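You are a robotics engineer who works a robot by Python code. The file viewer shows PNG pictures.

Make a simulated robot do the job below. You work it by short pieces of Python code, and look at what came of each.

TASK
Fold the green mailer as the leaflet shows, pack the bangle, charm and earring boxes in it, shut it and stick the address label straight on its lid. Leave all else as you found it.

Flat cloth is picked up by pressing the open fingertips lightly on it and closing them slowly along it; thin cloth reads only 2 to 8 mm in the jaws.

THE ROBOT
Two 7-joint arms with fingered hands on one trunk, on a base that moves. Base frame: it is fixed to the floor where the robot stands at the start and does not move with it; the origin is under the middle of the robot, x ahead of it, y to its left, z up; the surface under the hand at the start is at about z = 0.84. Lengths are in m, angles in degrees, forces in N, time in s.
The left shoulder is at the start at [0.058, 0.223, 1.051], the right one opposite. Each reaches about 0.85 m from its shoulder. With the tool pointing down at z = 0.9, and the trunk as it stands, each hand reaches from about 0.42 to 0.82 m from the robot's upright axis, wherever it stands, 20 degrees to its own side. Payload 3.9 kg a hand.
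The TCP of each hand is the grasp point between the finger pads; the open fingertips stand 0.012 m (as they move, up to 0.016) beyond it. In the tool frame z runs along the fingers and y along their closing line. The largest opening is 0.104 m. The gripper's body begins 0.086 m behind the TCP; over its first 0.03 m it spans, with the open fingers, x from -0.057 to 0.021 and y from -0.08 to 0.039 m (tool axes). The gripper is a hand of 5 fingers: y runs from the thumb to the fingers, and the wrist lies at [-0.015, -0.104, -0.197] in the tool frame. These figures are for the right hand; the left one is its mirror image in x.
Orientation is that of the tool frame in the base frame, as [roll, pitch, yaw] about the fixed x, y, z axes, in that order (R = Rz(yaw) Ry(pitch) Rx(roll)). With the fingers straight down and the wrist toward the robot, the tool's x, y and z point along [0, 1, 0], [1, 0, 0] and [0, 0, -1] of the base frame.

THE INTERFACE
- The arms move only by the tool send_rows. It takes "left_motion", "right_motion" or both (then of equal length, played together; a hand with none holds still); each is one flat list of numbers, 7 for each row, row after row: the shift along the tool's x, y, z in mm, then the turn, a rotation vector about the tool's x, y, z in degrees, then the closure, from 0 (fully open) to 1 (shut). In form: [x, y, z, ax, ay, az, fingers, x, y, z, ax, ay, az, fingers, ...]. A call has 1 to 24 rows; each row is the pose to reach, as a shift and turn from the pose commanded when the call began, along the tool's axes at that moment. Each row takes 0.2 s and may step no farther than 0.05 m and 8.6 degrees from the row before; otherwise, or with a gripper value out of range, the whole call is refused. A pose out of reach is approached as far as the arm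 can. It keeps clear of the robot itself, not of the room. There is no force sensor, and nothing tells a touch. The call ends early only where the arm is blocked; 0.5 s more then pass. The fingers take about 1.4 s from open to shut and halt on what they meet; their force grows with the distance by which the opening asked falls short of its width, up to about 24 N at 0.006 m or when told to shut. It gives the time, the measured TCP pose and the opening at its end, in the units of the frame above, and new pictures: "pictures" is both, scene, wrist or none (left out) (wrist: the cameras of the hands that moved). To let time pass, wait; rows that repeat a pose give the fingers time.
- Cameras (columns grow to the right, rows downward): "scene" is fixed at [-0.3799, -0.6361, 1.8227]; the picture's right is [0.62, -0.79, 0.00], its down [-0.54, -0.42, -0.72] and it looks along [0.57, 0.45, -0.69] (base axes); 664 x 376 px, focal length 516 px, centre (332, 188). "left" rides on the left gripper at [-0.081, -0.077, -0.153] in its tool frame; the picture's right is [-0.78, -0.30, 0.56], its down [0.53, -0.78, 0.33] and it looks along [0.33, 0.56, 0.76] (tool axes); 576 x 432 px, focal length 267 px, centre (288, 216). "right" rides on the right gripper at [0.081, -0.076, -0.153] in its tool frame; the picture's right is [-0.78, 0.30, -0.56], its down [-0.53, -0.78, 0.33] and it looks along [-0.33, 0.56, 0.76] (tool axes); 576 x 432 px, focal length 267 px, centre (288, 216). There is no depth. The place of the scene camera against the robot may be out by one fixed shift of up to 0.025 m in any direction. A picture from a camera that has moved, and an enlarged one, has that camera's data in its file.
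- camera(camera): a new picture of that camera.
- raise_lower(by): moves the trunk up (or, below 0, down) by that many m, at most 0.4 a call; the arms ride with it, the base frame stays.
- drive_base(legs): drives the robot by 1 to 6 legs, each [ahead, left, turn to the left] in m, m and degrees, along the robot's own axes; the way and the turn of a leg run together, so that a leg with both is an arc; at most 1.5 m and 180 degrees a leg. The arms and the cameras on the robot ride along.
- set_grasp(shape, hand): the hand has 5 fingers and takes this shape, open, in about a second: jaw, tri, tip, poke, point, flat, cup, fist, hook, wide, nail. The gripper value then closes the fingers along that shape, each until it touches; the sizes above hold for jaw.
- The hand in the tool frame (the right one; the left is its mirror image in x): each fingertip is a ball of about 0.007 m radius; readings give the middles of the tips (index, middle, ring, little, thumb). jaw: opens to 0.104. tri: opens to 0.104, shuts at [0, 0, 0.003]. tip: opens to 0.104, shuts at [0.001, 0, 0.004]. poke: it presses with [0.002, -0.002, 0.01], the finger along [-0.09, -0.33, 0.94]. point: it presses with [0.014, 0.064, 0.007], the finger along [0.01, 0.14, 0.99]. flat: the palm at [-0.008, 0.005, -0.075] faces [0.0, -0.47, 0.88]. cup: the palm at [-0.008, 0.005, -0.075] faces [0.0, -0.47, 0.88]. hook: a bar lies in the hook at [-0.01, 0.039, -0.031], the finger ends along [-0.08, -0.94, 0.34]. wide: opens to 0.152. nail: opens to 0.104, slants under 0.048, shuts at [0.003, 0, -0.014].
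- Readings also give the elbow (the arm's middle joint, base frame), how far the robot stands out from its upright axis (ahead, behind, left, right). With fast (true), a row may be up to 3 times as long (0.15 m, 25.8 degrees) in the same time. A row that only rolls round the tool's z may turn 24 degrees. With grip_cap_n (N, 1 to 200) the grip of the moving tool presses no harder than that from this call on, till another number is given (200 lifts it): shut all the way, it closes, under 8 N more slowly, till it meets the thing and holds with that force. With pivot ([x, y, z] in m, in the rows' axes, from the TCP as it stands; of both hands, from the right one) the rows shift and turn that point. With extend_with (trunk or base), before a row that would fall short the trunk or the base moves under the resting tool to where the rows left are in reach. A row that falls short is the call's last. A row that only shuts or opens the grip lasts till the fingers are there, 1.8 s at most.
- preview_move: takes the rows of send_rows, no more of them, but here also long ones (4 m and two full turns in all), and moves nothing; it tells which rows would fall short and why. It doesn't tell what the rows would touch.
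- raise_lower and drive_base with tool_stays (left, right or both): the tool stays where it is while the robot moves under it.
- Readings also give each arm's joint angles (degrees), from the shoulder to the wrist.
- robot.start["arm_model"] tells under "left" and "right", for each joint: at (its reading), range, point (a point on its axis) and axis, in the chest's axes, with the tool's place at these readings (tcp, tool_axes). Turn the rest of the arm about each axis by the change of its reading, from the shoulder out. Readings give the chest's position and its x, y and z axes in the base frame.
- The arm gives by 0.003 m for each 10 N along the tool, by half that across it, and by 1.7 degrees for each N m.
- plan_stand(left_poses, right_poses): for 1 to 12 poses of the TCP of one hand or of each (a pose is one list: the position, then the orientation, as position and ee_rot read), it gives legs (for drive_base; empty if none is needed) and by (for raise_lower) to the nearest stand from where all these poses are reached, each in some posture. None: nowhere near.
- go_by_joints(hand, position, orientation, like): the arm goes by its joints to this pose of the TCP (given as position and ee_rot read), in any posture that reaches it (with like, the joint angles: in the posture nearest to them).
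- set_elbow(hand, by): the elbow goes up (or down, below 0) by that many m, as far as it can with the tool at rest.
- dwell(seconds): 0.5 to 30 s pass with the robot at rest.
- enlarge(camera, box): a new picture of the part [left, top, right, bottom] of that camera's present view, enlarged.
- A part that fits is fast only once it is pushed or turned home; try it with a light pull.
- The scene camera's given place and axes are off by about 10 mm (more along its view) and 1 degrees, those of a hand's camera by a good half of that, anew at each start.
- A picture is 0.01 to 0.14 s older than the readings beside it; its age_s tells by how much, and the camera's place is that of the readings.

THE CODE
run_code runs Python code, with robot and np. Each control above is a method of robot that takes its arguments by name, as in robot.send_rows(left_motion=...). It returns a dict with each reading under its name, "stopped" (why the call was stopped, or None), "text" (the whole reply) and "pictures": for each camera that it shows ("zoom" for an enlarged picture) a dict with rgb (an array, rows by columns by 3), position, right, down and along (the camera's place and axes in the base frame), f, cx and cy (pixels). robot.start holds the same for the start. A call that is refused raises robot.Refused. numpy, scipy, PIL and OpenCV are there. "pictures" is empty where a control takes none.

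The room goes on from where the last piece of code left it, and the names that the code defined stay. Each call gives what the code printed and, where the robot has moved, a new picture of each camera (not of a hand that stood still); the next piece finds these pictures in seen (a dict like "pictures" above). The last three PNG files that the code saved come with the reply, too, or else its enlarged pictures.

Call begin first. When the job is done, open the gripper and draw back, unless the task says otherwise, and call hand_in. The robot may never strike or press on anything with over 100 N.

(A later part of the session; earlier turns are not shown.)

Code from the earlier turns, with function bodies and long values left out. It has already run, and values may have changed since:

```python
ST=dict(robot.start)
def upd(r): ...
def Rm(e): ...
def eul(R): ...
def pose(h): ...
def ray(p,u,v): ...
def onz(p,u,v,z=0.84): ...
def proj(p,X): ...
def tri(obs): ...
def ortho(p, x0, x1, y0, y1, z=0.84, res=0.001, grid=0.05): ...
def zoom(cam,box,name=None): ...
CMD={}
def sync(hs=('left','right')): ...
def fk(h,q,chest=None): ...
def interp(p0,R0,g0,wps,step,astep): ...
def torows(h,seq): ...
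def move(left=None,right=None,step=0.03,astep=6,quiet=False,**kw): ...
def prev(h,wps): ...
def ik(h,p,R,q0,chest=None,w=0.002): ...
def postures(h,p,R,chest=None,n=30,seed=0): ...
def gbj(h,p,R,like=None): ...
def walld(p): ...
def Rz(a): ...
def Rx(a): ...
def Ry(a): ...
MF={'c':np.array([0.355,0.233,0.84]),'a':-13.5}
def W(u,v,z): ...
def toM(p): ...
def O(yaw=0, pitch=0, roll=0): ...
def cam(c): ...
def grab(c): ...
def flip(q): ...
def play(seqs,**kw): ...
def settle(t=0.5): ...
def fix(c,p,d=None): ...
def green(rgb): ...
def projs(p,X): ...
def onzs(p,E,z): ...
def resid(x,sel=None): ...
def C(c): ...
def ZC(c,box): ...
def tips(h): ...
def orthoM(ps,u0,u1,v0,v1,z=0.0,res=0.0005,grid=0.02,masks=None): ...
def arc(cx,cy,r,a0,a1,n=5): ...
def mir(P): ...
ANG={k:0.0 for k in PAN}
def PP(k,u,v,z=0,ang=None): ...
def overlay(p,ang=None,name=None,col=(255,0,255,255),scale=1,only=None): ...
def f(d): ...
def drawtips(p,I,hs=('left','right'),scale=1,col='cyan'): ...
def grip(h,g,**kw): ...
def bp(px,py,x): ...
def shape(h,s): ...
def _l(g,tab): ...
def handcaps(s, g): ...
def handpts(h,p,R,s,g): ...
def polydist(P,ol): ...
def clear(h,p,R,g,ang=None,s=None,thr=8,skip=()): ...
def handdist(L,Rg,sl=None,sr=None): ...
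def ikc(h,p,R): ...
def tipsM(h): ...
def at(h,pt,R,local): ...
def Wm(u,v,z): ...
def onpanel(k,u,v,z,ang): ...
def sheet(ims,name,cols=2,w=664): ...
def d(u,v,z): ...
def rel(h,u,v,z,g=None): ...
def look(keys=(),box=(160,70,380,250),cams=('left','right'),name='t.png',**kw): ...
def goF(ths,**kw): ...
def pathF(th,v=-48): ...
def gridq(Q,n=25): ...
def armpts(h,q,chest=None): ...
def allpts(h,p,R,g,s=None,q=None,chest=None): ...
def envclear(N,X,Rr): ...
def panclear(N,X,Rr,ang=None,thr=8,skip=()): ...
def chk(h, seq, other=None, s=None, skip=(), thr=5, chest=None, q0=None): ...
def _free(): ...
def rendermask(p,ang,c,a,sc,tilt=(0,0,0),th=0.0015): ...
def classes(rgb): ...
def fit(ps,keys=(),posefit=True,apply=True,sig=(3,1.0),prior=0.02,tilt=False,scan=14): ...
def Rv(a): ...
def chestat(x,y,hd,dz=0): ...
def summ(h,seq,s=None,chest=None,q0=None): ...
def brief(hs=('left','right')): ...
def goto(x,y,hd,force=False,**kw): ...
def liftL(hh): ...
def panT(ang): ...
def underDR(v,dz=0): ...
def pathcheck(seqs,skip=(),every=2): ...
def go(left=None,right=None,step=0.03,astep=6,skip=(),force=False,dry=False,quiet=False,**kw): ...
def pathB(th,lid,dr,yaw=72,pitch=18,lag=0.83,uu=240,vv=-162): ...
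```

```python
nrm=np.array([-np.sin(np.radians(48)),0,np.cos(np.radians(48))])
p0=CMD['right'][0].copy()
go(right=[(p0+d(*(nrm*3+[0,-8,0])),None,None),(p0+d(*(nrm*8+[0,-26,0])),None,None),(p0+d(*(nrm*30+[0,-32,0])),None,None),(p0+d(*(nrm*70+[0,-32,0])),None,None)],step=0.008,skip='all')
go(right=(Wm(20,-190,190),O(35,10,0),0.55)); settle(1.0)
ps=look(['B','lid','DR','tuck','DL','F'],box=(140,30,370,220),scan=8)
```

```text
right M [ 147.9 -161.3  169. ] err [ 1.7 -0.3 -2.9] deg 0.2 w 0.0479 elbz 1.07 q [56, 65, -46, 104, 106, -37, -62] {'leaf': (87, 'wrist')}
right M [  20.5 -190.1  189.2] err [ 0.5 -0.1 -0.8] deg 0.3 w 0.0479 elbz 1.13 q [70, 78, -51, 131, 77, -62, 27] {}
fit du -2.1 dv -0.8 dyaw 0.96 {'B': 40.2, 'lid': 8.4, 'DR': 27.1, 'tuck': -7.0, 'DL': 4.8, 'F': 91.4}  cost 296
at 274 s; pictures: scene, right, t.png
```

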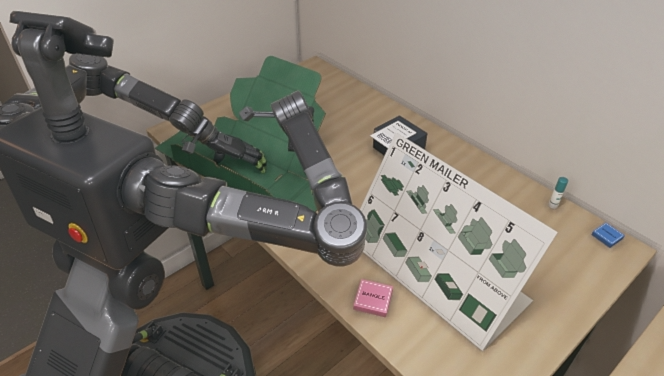

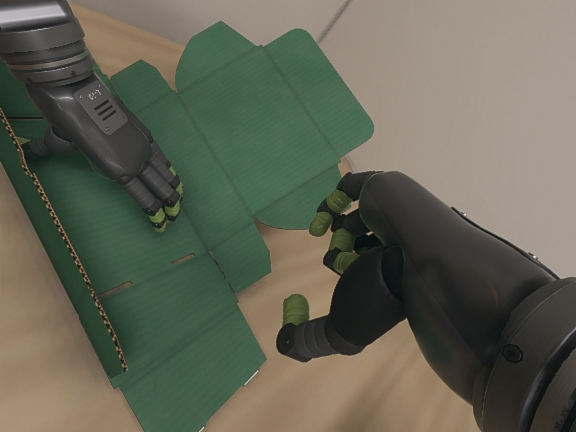

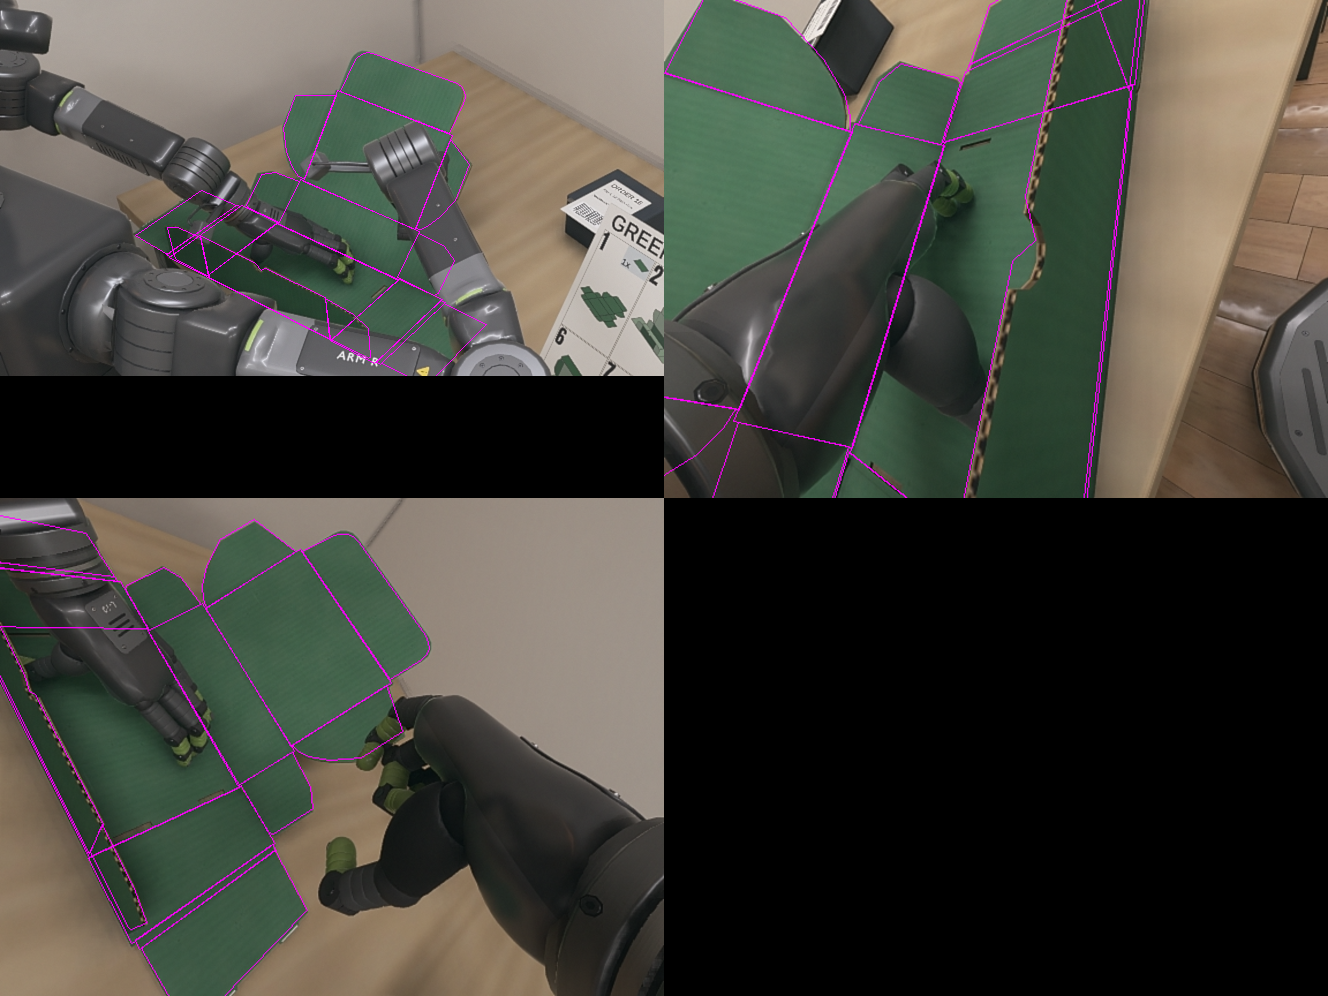

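```python
RR=O(20,0,0); PINR=(at('right',(-63,-260,3.0),RR,(0,-68,-4)),RR,0.2,'wide')
ch=chestat(-0.15,0.17,2)
def pathT(th,s='hook',v=-35):
    k=np.clip((th-43)/50,0,1.2); A=dict(ANG,B=th,lid=4+14*k,tuck=4*k,DL=0,DR=23)
    pt=onpanel('tuck',357,v,-8.5,A)
    R=O(-5,np.interp(th,[43,90,130],[-8,0,-5]),0)
    return at('left',pt,R,(10,37,-10)),R,0.0,A
chk('right',[('pin',PINR[0],RR,0.2,pathT(130)[3])],s='wide',thr=15,chest=ch,q0=[100,50,-100,115,60,-55,50],other=(*pathT(130)[:3],'hook'))
chk('left',[(t,*pathT(t)) for t in (43,55,70,90,110,130)],s='hook',thr=10,chest=ch,other=PINR,q0=[115,20,-85,60,85,-90,60])
```

```text
pin [1, -237, -1] {'eBR': ('ix1', 10, 'in'), 'SR': ('ix2', 1, 'in'), 'TR': ('ix2', -6, 'in'), 'IR': ('f22', -7, 'in')} {'table': (-4, 'f22')} other (72, 'cam', 'th2') q [88, 50, -104, 111, 49, -49, 56] 
43 [239, -42, 190] {'tuck': ('ix2', -8, 'in')} {} other (223, 'elbow', 'cam') q [101, -11, -91, 7, 86, -66, 16] IKERR 14
55 [184, -42, 233] {'tuck': ('ix2', -8, 'out')} {} other (259, 'cam', 'wrist') q [108, 4, -93, 42, 84, -74, 36] 
70 [102, -42, 265] {'tuck': ('ix2', -6, 'out')} {} other (233, 'cam', 'wrist') q [114, 17, -93, 74, 81, -78, 56] 
90 [-15, -42, 263] {'tuck': ('ix2', -2, 'out')} {} other (186, 'th1', 'cam') q [119, 26, -92, 106, 79, -84, 78] 
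110 [-117, -42, 221] {'tuck': ('ix2', 2, 'out')} {} other (110, 'th2', 'cam') q [119, 27, -91, 125, 81, -88, 96] 
130 [-186, -42, 156] {'tuck': ('ix2', 6, 'out')} {} other (72, 'th2', 'cam') q [115, 22, -95, 138, 76, -90, 113]
at 274 s; pictures: none, as the robot has not moved
```

```python
go(left=rel('left',0,0,12),step=0.004,skip='all',quiet=True); settle()
go(left=[rel('left',0,0,100),(Wm(-10,20,160),O(-10,0,0),0)],step=0.02)
go(right=(Wm(-30,-170,170),O(25,0,0),0.55))
goto(-0.14,0.17,2); brief()
shape('left','hook'); shape('right','wide')
ps=look(['B','lid','DR','tuck','DL','F'],box=(140,30,370,220),scan=6)
```

```text
left M [ -7.9  20.7 159.7] err [ 2.1  0.7 -0.3] deg 0.2 w 0.152 elbz 1.21 q [106, 20, -92, 118, 64, -82, 86] {'wall': (83, 'elbow')}
right M [ -29.  -170.9  169.6] err [ 1.  -0.9 -0.4] deg 0.1 w 0.0479 elbz 1.12 q [74, 70, -52, 139, 73, -82, 46] {}
base [-0.1404, 0.1707, 2.1] None
left M [ -72.8 -101.5  159.2] err [0. 0. 0.] deg 0.0 w 0.152 elbz 1.21 q [106, 20, -92, 118, 64, -82, 86] {}
right M [-115.2 -289.7  170.3] err [0. 0. 0.] deg 0.0 w 0.0479 elbz 1.12 q [74, 70, -52, 139, 73, -82, 46] {}
fit du 1.5 dv 3.9 dyaw -0.29 {'B': 42.1, 'lid': 7.6, 'DR': 21.2, 'tuck': -9.0, 'DL': 1.4, 'F': 91.2}  cost 137
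at 284 s; pictures: scene, right, left, t.png
```

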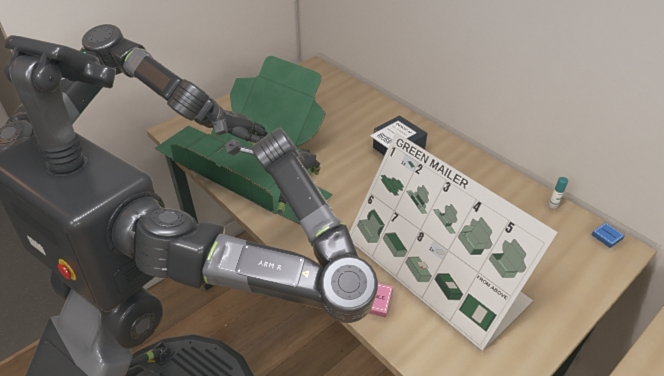

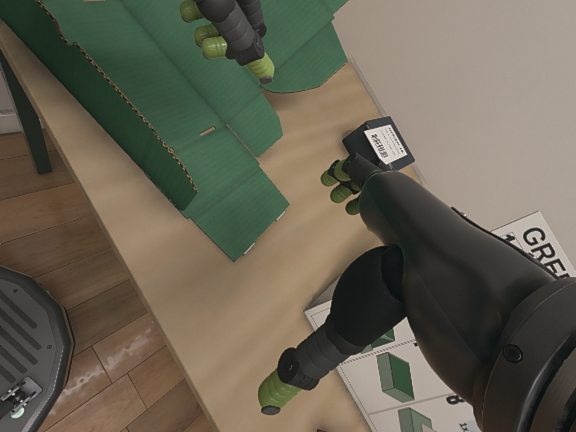

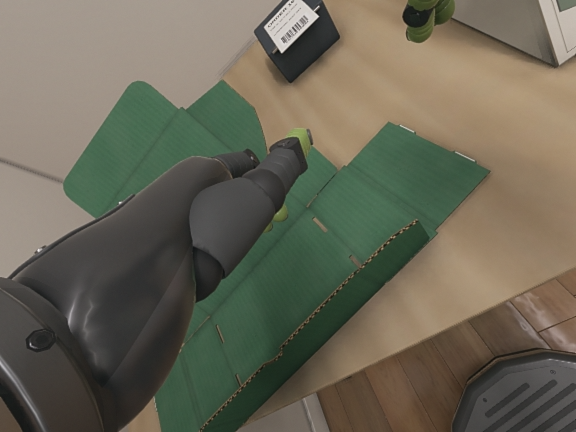

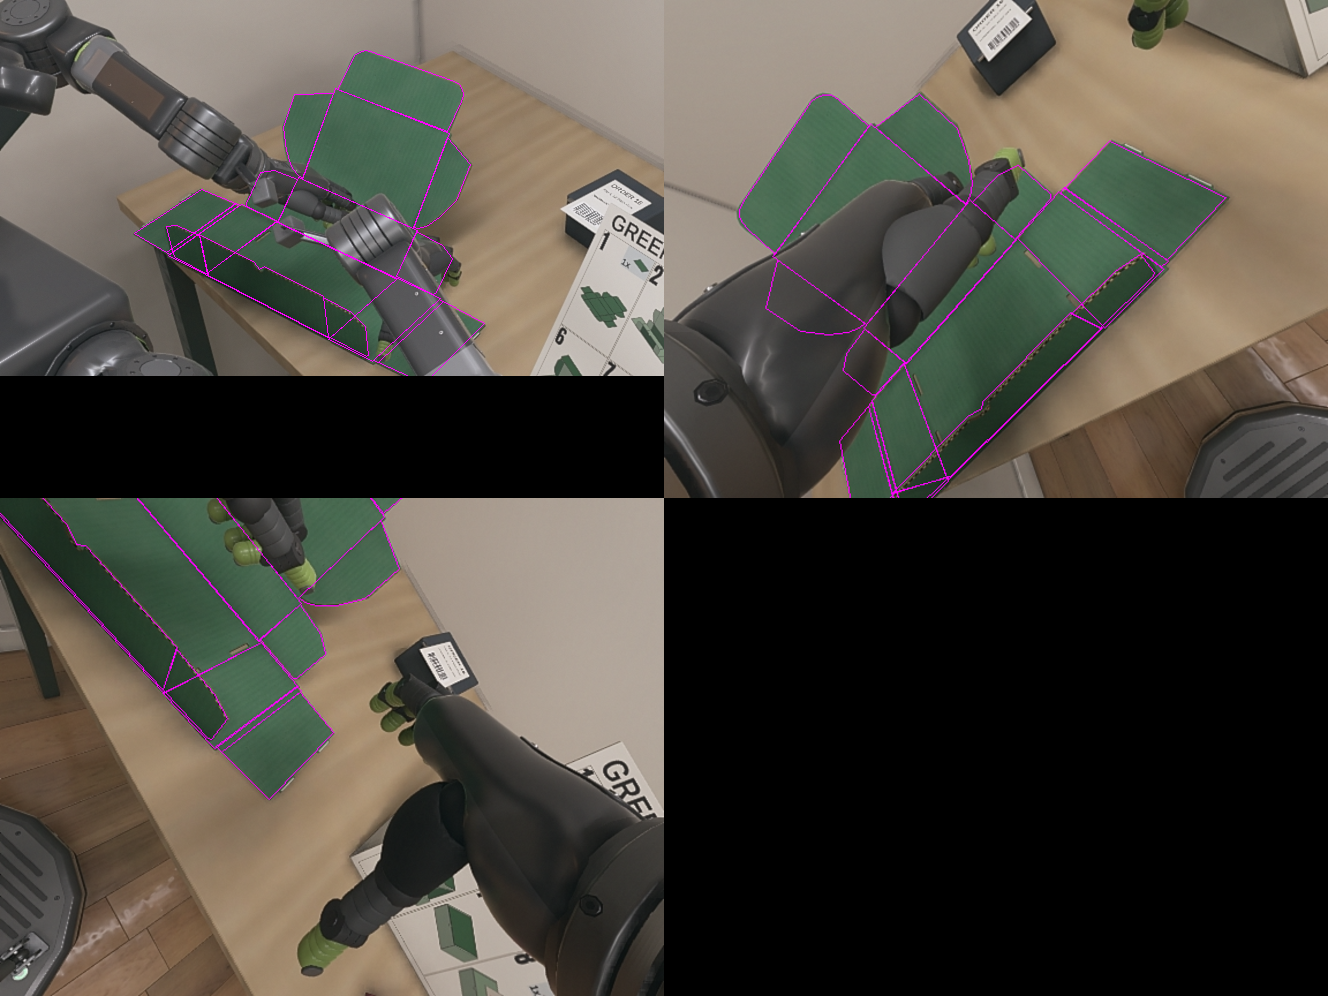

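```python
go(left=(Wm(0,-20,260),O(-5,0,0),0),right=(Wm(-5,-240,130),O(20,0,0),0.2)); settle(1.0)
ft=np.array(ST['right_fingertips'])*1000; print(np.round(ft))
RR=O(20,0,0); PINR=(at('right',(-63,-260,3.2),RR,ft[4]*[-1,1,1]),RR,0.2,'wide')
go(right=(PINR[0]+d(0,0,25),RR,0.2),quiet=True,step=0.02)
go(right=PINR,step=0.005,skip='all'); settle(); print(tipsM('right'))
HK=np.array(ST['left_fingertips'])*1000; print(np.round(HK))
def pathT(th,lid,tk,v=-35,uu=357,gap=8.5):
    A=dict(ANG,B=th,lid=lid,tuck=tk)
    R=O(-5,np.interp(th,[43,90,130],[-3,0,-12]),0)
    n=Rz(MF['a'])@panT(A)['tuck'][:3,2]; dd=HK[:3]@R.T@n
    pt=onpanel('tuck',uu,v,-gap-(dd.max()-dd[1]),A)
    return at('left',pt,R,HK[1]),R,0.0,A
s0=pathT(42,7.6,-9,uu=360,gap=12)
chk('left',[('s',*s0),('s2',s0[0]+d(22,0,18),*s0[1:]),('s3',s0[0]+d(25,0,60),*s0[1:])],thr=15)
```

```text
left M [  1.4 -17.8 260.3] err [1.4 2.2 0.3] deg 0.3 w 0.0401 elbz 1.25 q [114, 30, -87, 107, 76, -87, 73] {}
right M [  -5.5 -240.2  129.9] err [-0.5 -0.2 -0.1] deg 0.0 w 0.1197 elbz 1.08 q [72, 50, -60, 118, 60, -80, 40] {}
[[  5.  68.  -2.]
 [-11.  69.  -1.]
 [-27.  69.  -5.]
 [-43.  66. -25.]
 [ -1. -69.  -3.]]
right M [   0.3 -236.1    4.4] err [-1.5 -0.3  4.4] deg 1.0 w 0.12 elbz 1.03 q [59, 50, -67, 114, 44, -65, 42] {}
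[[  62.1 -207.9    7.5]
 [  69.4 -222.3    7.5]
 [  74.3 -237.6   10.6]
 [  77.  -254.2   31. ]
 [ -64.9 -259.6    6.5]]
[[ -8.  33. -17.]
 [ 10.  38. -10.]
 [ 28.  31. -16.]
 [ 47.  22. -30.]
 [-49.  48. -41.]]
s [249, -42, 178] {'tuck': ('f42', -6, 'out')} {} other (212, 'elbow', 'cam') q [100, -11, -85, 7, 78, -63, 16] IKERR 3
s2 [271, -42, 196] {'tuck': ('ix2', 7, 'out')} {} other (218, 'elbow', 'cam') q [101, -11, -86, 7, 79, -60, 16] IKERR 18
s3 [274, -42, 238] {} {} other (230, 'elbow', 'cam') q [104, -10, -80, 7, 75, -62, 16] IKERR 24
at 291 s; pictures: scene, right, left
```

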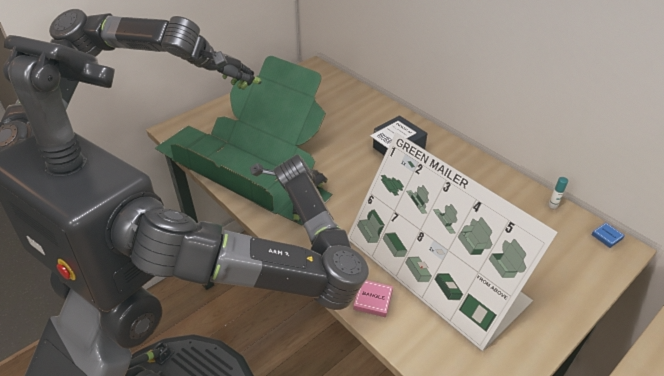

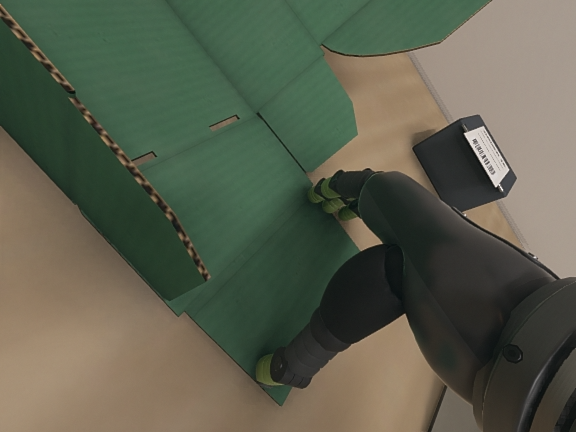

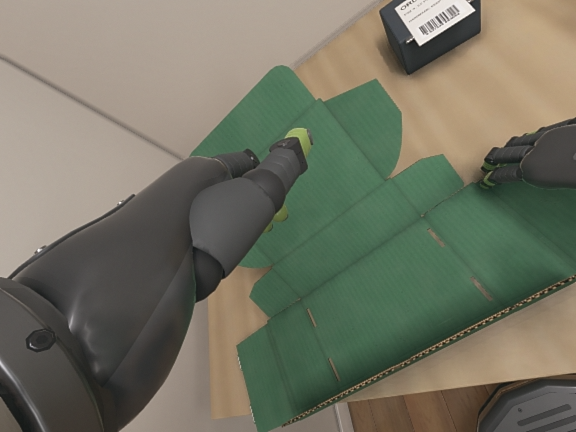

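```python
def pathT(th,lid,tk,v=10,uu=357,gap=8.5):
    A=dict(ANG,B=th,lid=lid,tuck=tk)
    R=O(-15,np.interp(th,[43,90,130],[6,0,-12]),0)
    n=Rz(MF['a'])@panT(A)['tuck'][:3,2]; dd=HK[:4]@R.T@n
    pt=onpanel('tuck',uu,v,-gap-(dd.max()-dd[1]),A)
    return at('left',pt,R,HK[1]),R,0.0,A
s0=pathT(42,7.6,-9,uu=361,gap=11)
chk('left',[('s',*s0),('s2',s0[0]+d(20,0,16),*s0[1:]),('s3',s0[0]+d(22,0,60),*s0[1:])]+[(t,*pathT(t,l,k)) for t,l,k in ((60,12,-6),(90,22,-4),(115,22,-4),(132,22,-4))],thr=15)
```

```text
s [256, 10, 166] {'tuck': ('th2', -9, 'in')} {} other (277, 'cam', 'palm') q [97, 12, -87, 43, 76, -54, 21] 
s2 [276, 10, 182] {'tuck': ('th2', 10, 'in')} {} other (283, 'elbow', 'cam') q [98, 5, -84, 27, 80, -54, 10] 
s3 [278, 10, 226] {} {} other (267, 'elbow', 'cam') q [102, -1, -81, 14, 83, -58, 2] 
60 [166, 10, 236] {'tuck': ('th2', -5, 'in')} {} other (266, 'cam', 'wrist') q [104, 25, -85, 73, 73, -68, 37] 
90 [-19, 10, 261] {'tuck': ('ix2', 1, 'out')} {} other (201, 'th2', 'cam') q [111, 38, -82, 113, 78, -84, 62] 
115 [-134, 10, 213] {'tuck': ('ix2', 1, 'out')} {} other (130, 'th2', 'cam') q [112, 40, -83, 132, 84, -89, 79] 
132 [-191, 11, 155] {'tuck': ('ix2', 4, 'out')} {} other (114, 'th2', 'cam') q [107, 39, -86, 142, 81, -89, 90]
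at 291 s; pictures: none, as the robot has not moved
```

```python
def pathT(th,lid,tk,v=20,uu=357,gap=8.5):
    A=dict(ANG,B=th,lid=lid,tuck=tk)
    R=O(-7,np.interp(th,[43,90,130],[7,0,-12]),0)
    n=Rz(MF['a'])@panT(A)['tuck'][:3,2]; dd=HK[:4]@R.T@n
    pt=onpanel('tuck',uu,v,-gap-(dd.max()-dd[1]),A)
    return at('left',pt,R,HK[1]),R,0.0,A
s0=pathT(42,7.6,-9,uu=363,gap=9)
chk('left',[('s',*s0),('s2',s0[0]+d(18,0,14),*s0[1:]),('s3',s0[0]+d(20,0,60),*s0[1:])],thr=15)
go(left=[(Wm(120,20,270),s0[1],0),(s0[0]+d(20,0,70),s0[1],0)])
go(left=[(s0[0]+d(18,0,14),s0[1],0),s0],step=0.008,skip=('tuck',)); settle()
ps=look(None,box=(200,20,370,130),cams=('left',))
```

```text
s [260, 15, 166] {'tuck': ('th2', -8, 'in')} {} other (274, 'cam', 'palm') q [98, 12, -91, 45, 70, -55, 34] 
s2 [278, 15, 180] {'tuck': ('th1', 10, 'in')} {} other (291, 'fore', 'cam') q [98, 6, -89, 32, 74, -54, 25] 
s3 [280, 15, 226] {} {} other (284, 'elbow', 'cam') q [102, 3, -86, 24, 77, -58, 19] 
left M [279.1  13.5 235.1] err [-0.5 -1.  -0.7] deg 0.2 w 0.0401 elbz 1.20 q [103, 2, -84, 23, 76, -59, 18] {}
left M [260.5  14.6 167.8] err [ 0.9 -0.   2. ] deg 0.4 w 0.0401 elbz 1.18 q [98, 12, -90, 45, 70, -55, 34] {}
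at 297 s; pictures: scene, left, t.png
```

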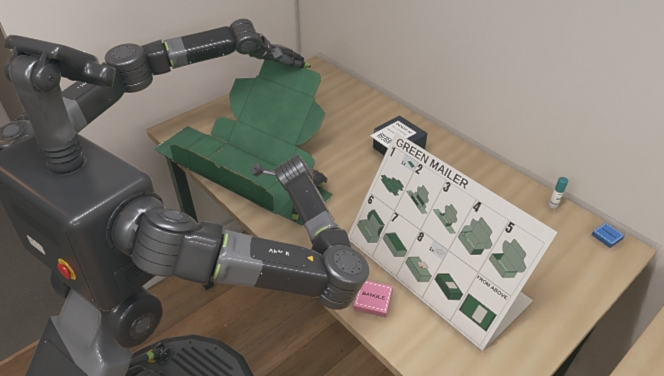

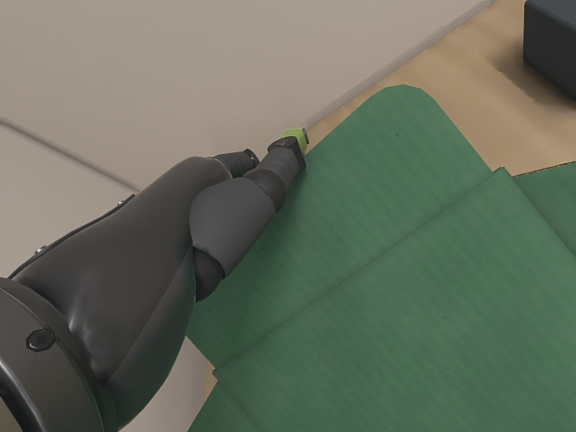

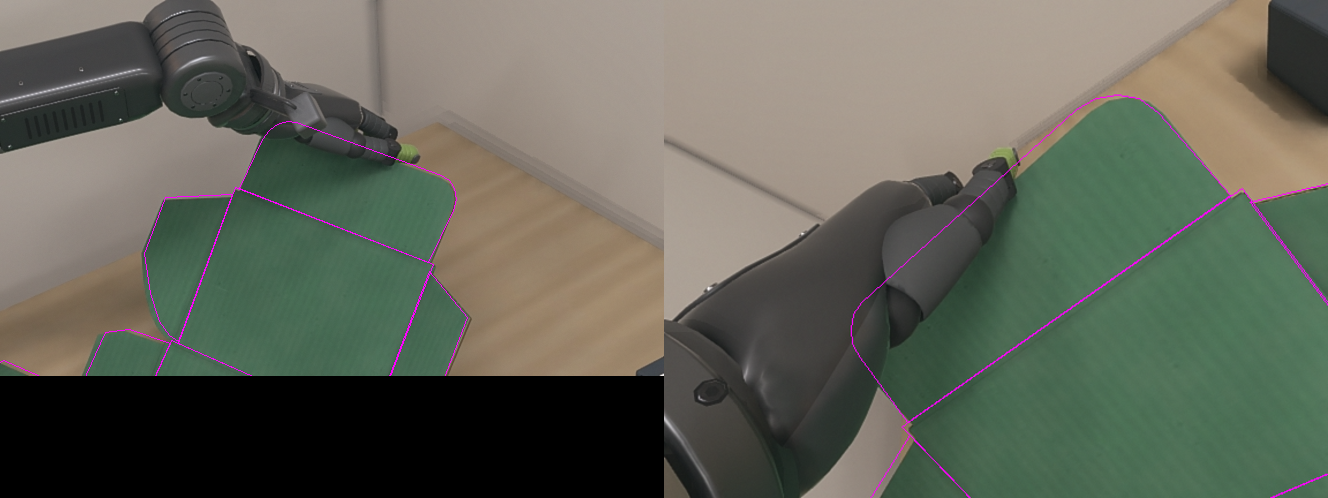

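```python
def defl(th): k=np.clip((th-42)/45,0,1); return 7.6+12*k,-9+4*k
go(left=[pathT(t,*defl(t),uu=np.interp(t,[42,70,85],[364,360,355])) for t in np.arange(45,86,4)],step=0.02,skip='all'); settle()
ANG.update(B=85,lid=defl(85)[0],tuck=defl(85)[1])
ps=look(['B','lid','tuck'],box=(110,10,370,220),scan=6)
```

```text
left M [ 21.1  16.3 265.3] err [2.8 1.6 0.4] deg 0.3 w 0.0401 elbz 1.25 q [113, 35, -86, 106, 75, -84, 66] {}
fit du -1.4 dv -2.7 dyaw 0.32 {'B': 89.6, 'lid': 10.9, 'tuck': 1.1}  cost 356
at 303 s; pictures: scene, left, t.png
```

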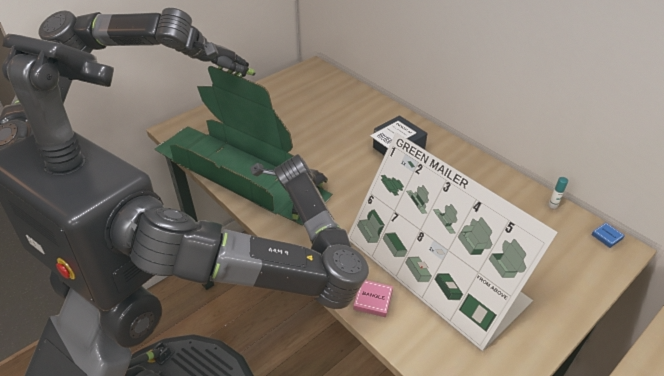

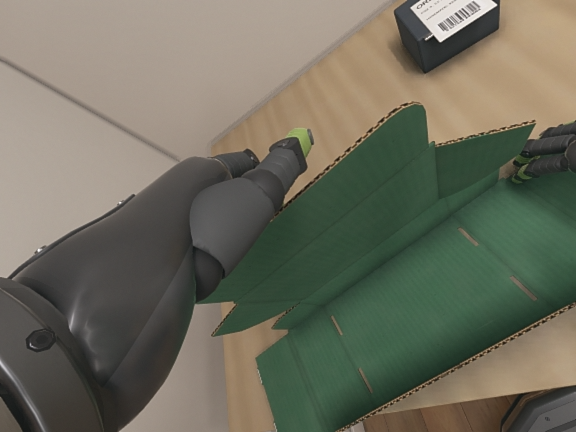

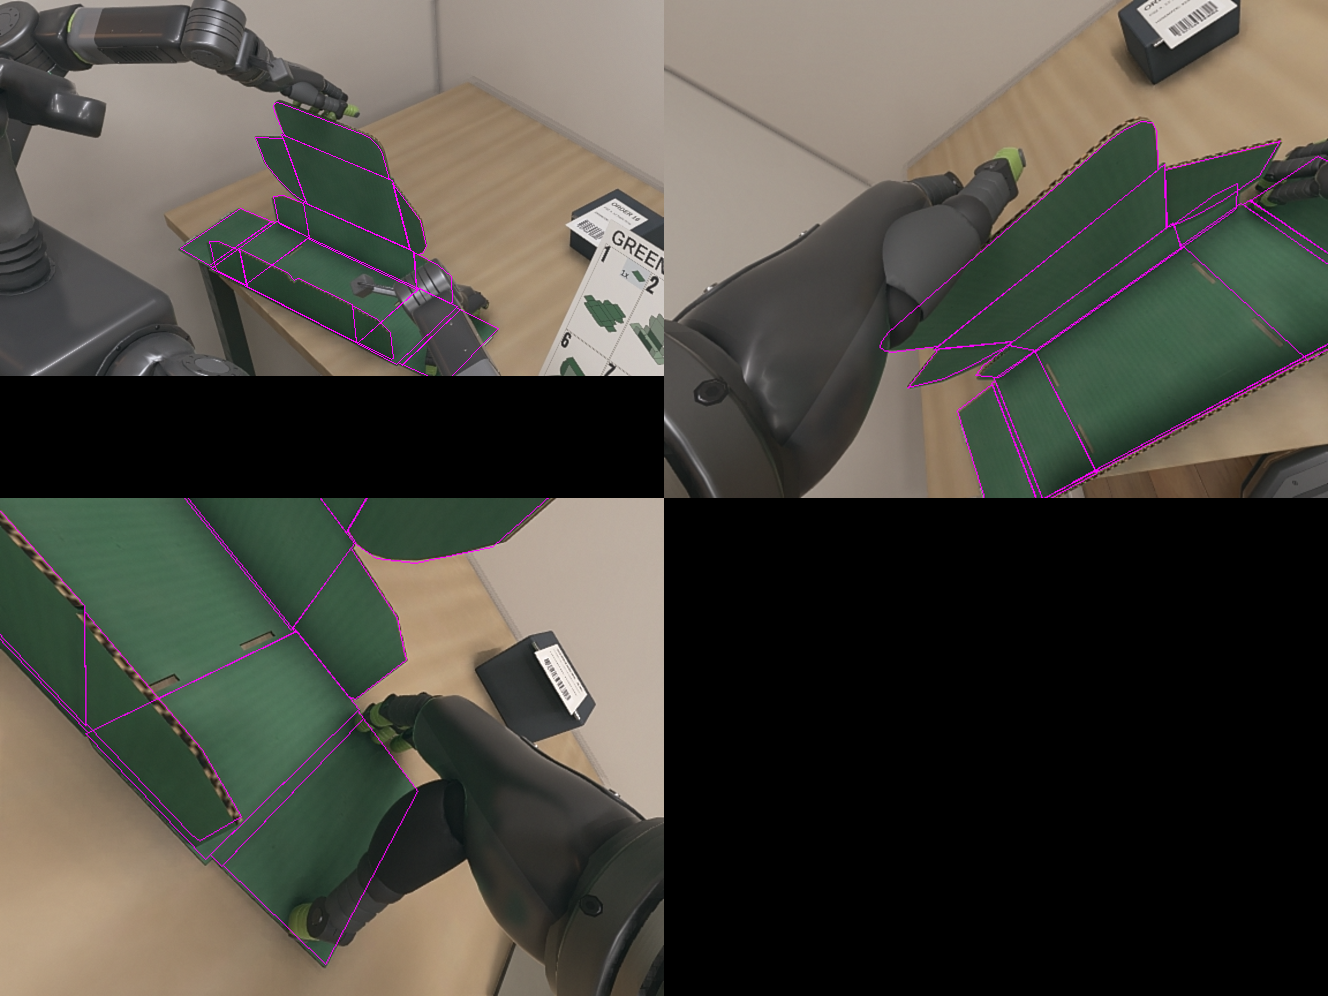

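```python
def defl(th): return np.interp(th,[45,90,130],[2,11,17]),np.interp(th,[45,90,130],[-2,1,3])
go(left=[pathT(t,*defl(t),uu=355) for t in np.arange(92,129,4)],step=0.02,skip='all'); settle(1.0)
ANG.update(B=128,lid=17,tuck=3)
ps=look(['B','lid','tuck'],box=(90,20,350,230),scan=6)
```

```text
left M [-170.4   15.9  180.9] err [0.3 1.  0.8] deg 0.4 w 0.0399 elbz 1.24 q [112, 37, -86, 138, 85, -92, 95] {}
fit du 1.0 dv -1.9 dyaw -0.38 {'B': 132.4, 'lid': 11.3, 'tuck': 0.3}  cost 303
at 308 s; pictures: scene, left, t.png
```

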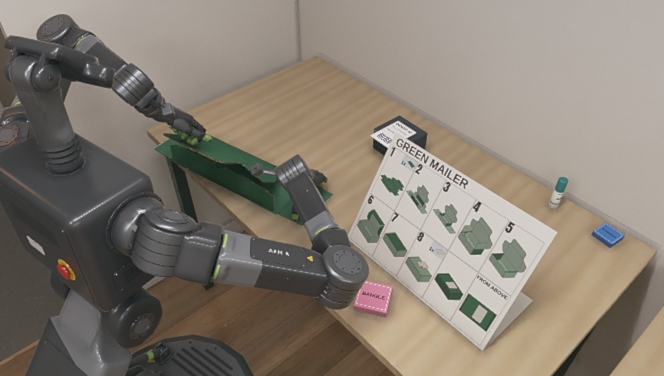

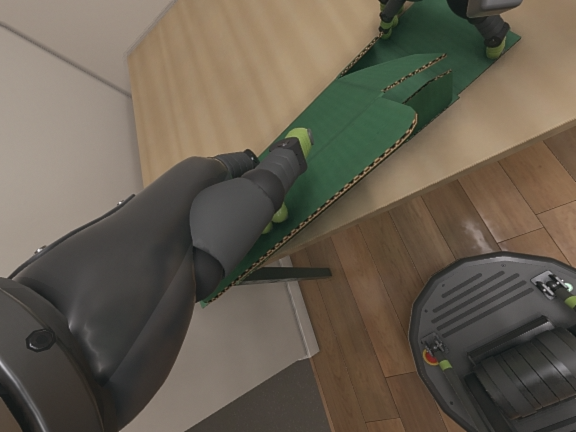

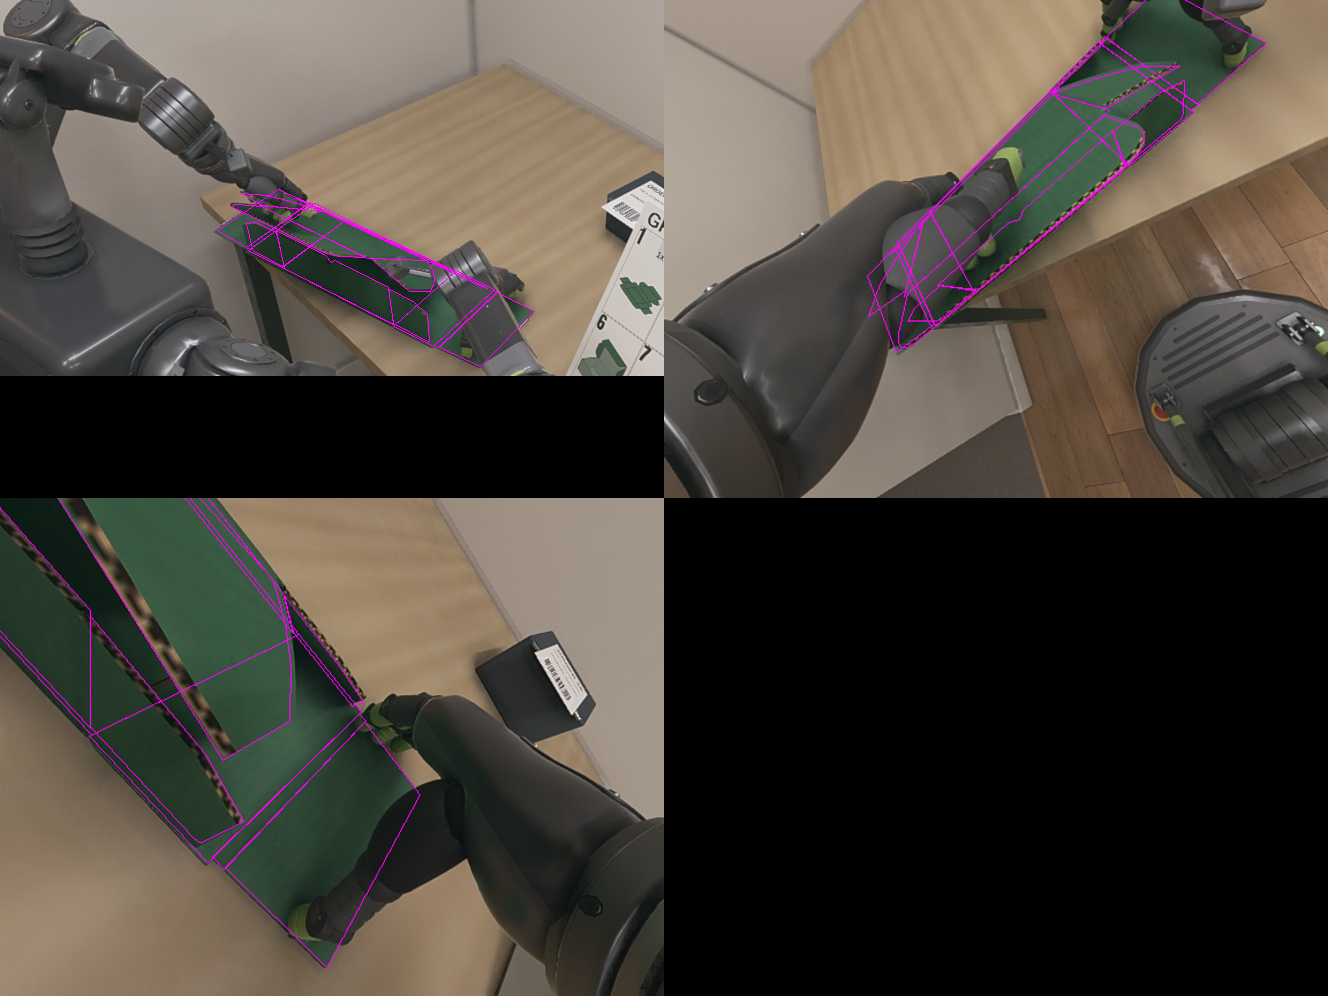

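```python
def defl2(th): return np.interp(th,[85,132],[2,11]),np.interp(th,[85,132],[-2,0])
go(left=[pathT(t,*defl2(t),uu=357) for t in np.arange(128,79,-4)],step=0.025,skip='all'); settle(1.5)
ANG.update(B=88,lid=3,tuck=-2)
ps=look(['B','lid','tuck','F'],box=(110,10,370,220),scan=8); print(clear('left',*pose('left'),0,thr=80))
```

```text
left M [105.5  16.1 261.2] err [-0.   1.3 -0.3] deg 0.4 w 0.0399 elbz 1.24 q [111, 28, -88, 86, 74, -78, 54] {}
fit du -2.6 dv 2.6 dyaw 0.73 {'B': 114.1, 'lid': -24.7, 'tuck': 9.6, 'F': 92.2}  cost 579
{'tuck': ('th0', 61, 'out')}
at 313 s; pictures: scene, left, t.png
```

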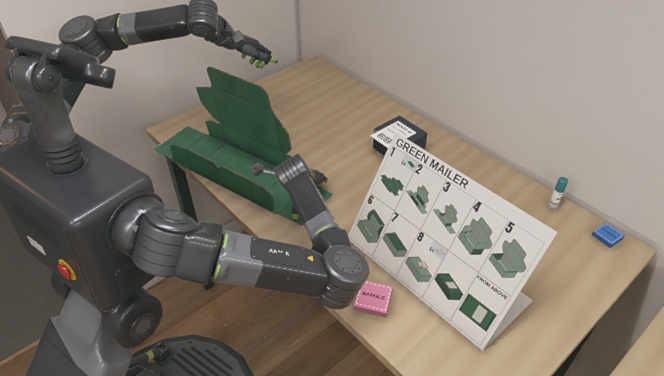

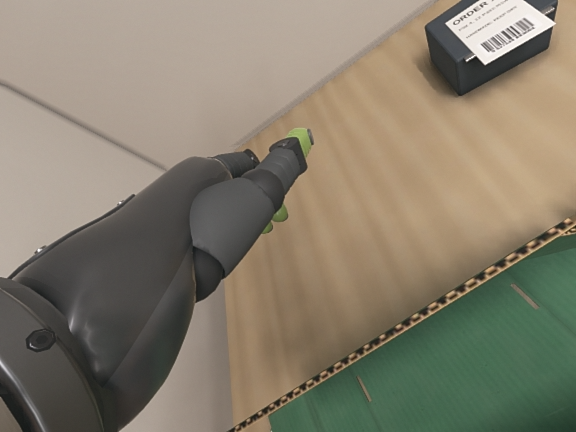

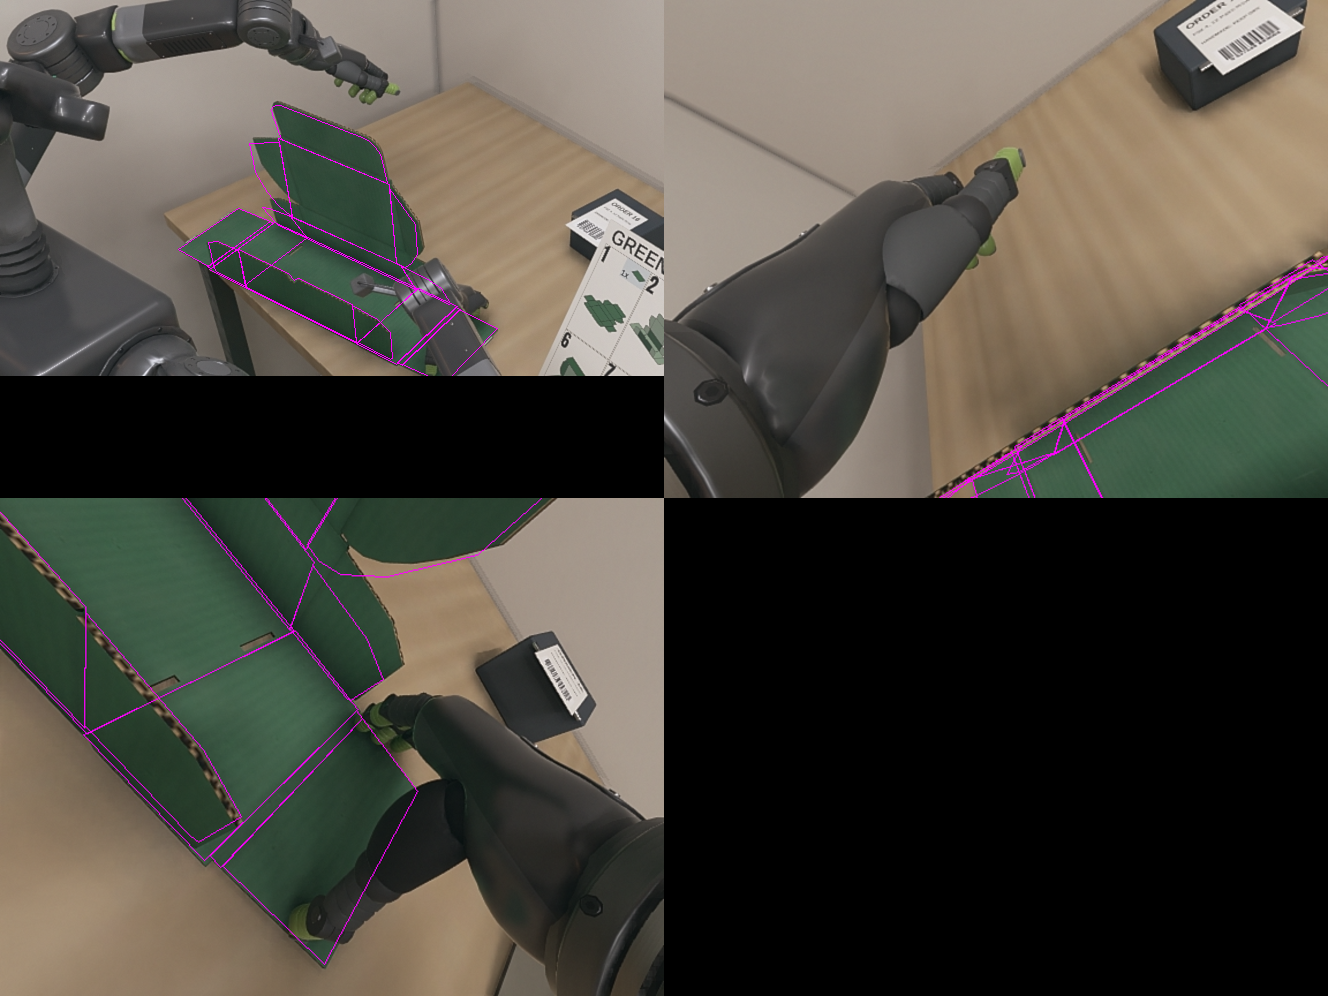

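```python
ANG.update(B=94,lid=6,tuck=-1,F=90)
fit([ps[0],ps[2]],['B','lid','tuck','F'],scan=6,sig=(2,1))
go(left=[rel('left',0,0,70),(Wm(-90,40,335),O(-5,0,0),0),(Wm(-110,60,200),O(0,0,0),0)]); settle(1.0)
ps=look(['B','lid','tuck','F','DR','DL'],box=(110,10,370,220),scan=6,sig=(2,1))
```

```text
fit du 0.6 dv -0.5 dyaw -0.28 {'B': 94.9, 'lid': 3.1, 'tuck': 5.1, 'F': 92.0}  cost 318
left M [-112.5   60.3  201.4] err [-2.5  0.3  1.4] deg 0.4 w 0.0399 elbz 1.23 q [115, 46, -89, 138, 75, -92, 93] {'wall': (82, 'elbow')}
fit du 0.2 dv -0.4 dyaw -0.10 {'B': 95.2, 'lid': 2.1, 'tuck': 8.2, 'F': 91.9, 'DR': 21.7, 'DL': 1.6}  cost 344
at 318 s; pictures: scene, left, t.png
```

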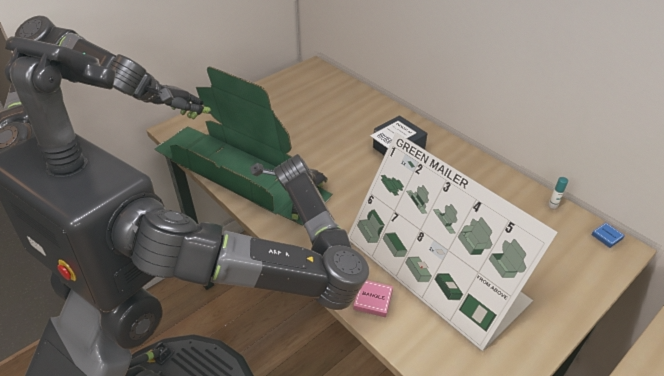

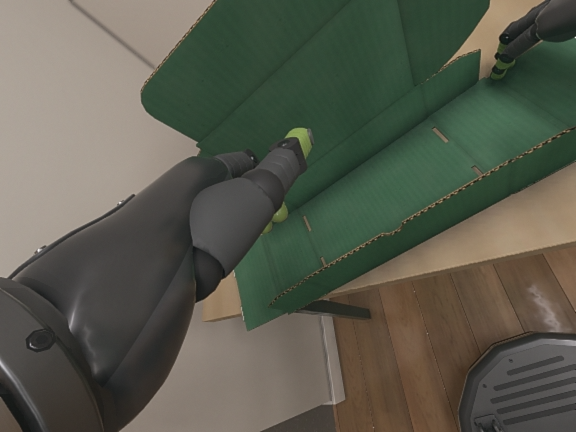

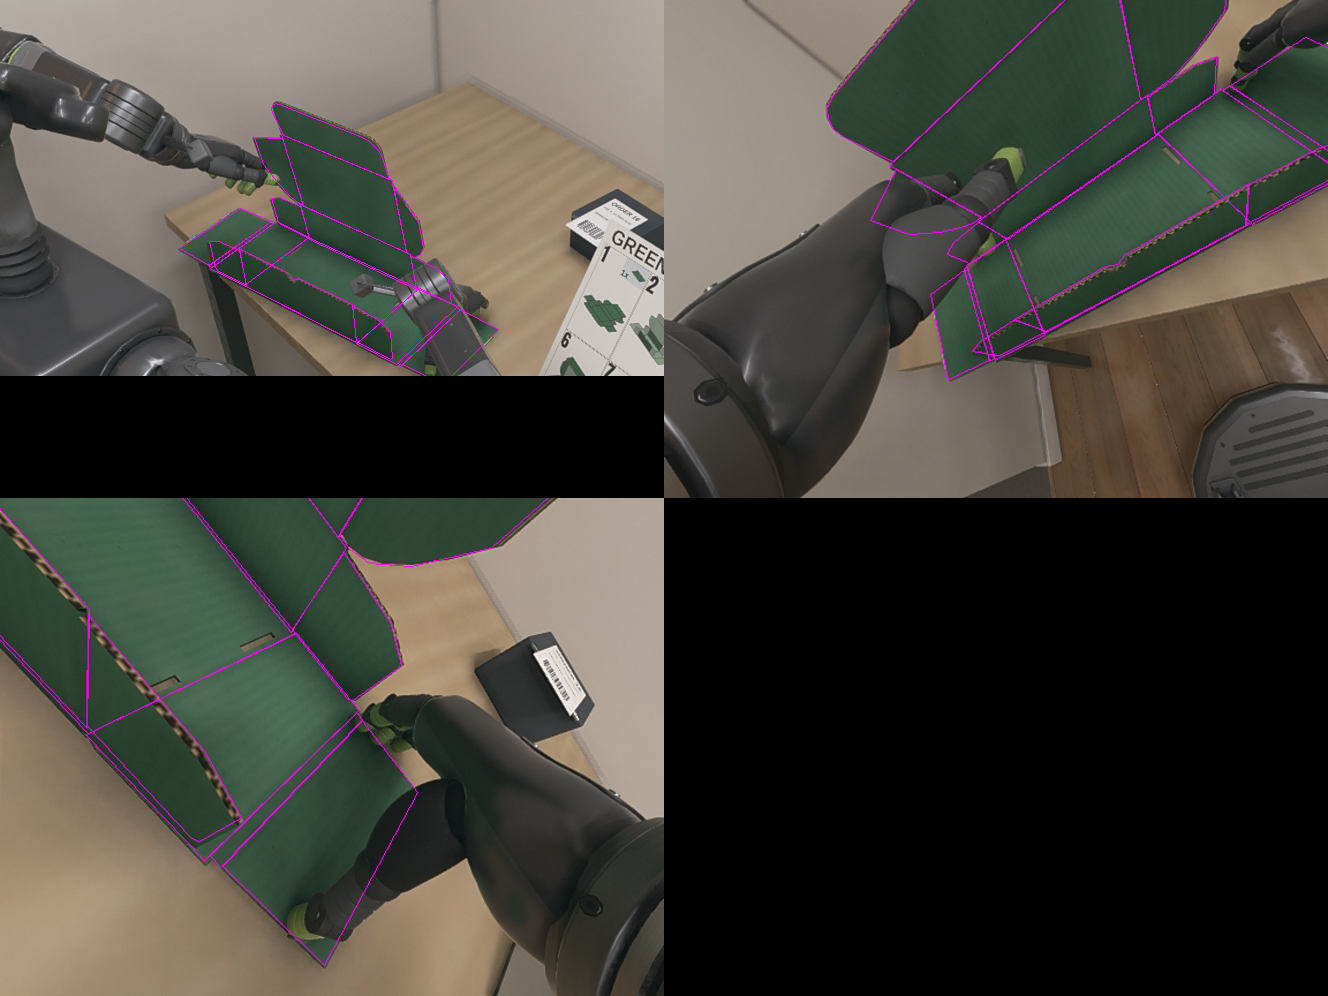

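```python
def pushback(B,lid,uu=290):
    A=dict(ANG,B=B,lid=lid); R=O(0,10,0)
    N,X,Rr=handpts('left',MF['c'],R,'hook',0); n=panT(A)['lid'][:3,2]; i=np.argmin(X@n-Rr)
    return W(*(PP('lid',uu,20,1.5+Rr[i]*1000,A)-X[i])),R,0.0
go(left=[pushback(95,15),pushback(95,3)],step=0.015,skip=('lid','tuck'),quiet=True)
go(left=[pushback(B,l) for B,l in ((91,1),(87,-1),(83,-3),(80,-5))],step=0.012,skip='all',quiet=True); settle(1.0)
ANG.update(B=80,lid=-5); ps=look(['B','lid','tuck'],box=(110,10,370,220),scan=6,sig=(2,1),name='t1.png')
go(left=[pushback(B,l) for B,l in ((85,-2),(90,0),(95,5),(95,20))],step=0.012,skip='all',quiet=True); settle(1.5)
ANG.update(B=91,lid=1); ps=look(['B','lid','tuck'],box=(110,10,370,220),scan=6,sig=(2,1))
```

```text
fit du -0.2 dv -0.7 dyaw -0.04 {'B': 79.3, 'lid': -6.9, 'tuck': 14.7}  cost 433
fit du -0.2 dv 0.7 dyaw 0.13 {'B': 81.2, 'lid': -1.3, 'tuck': -5.9}  cost 380
at 328 s; pictures: scene, left, t1.png, t.png
```

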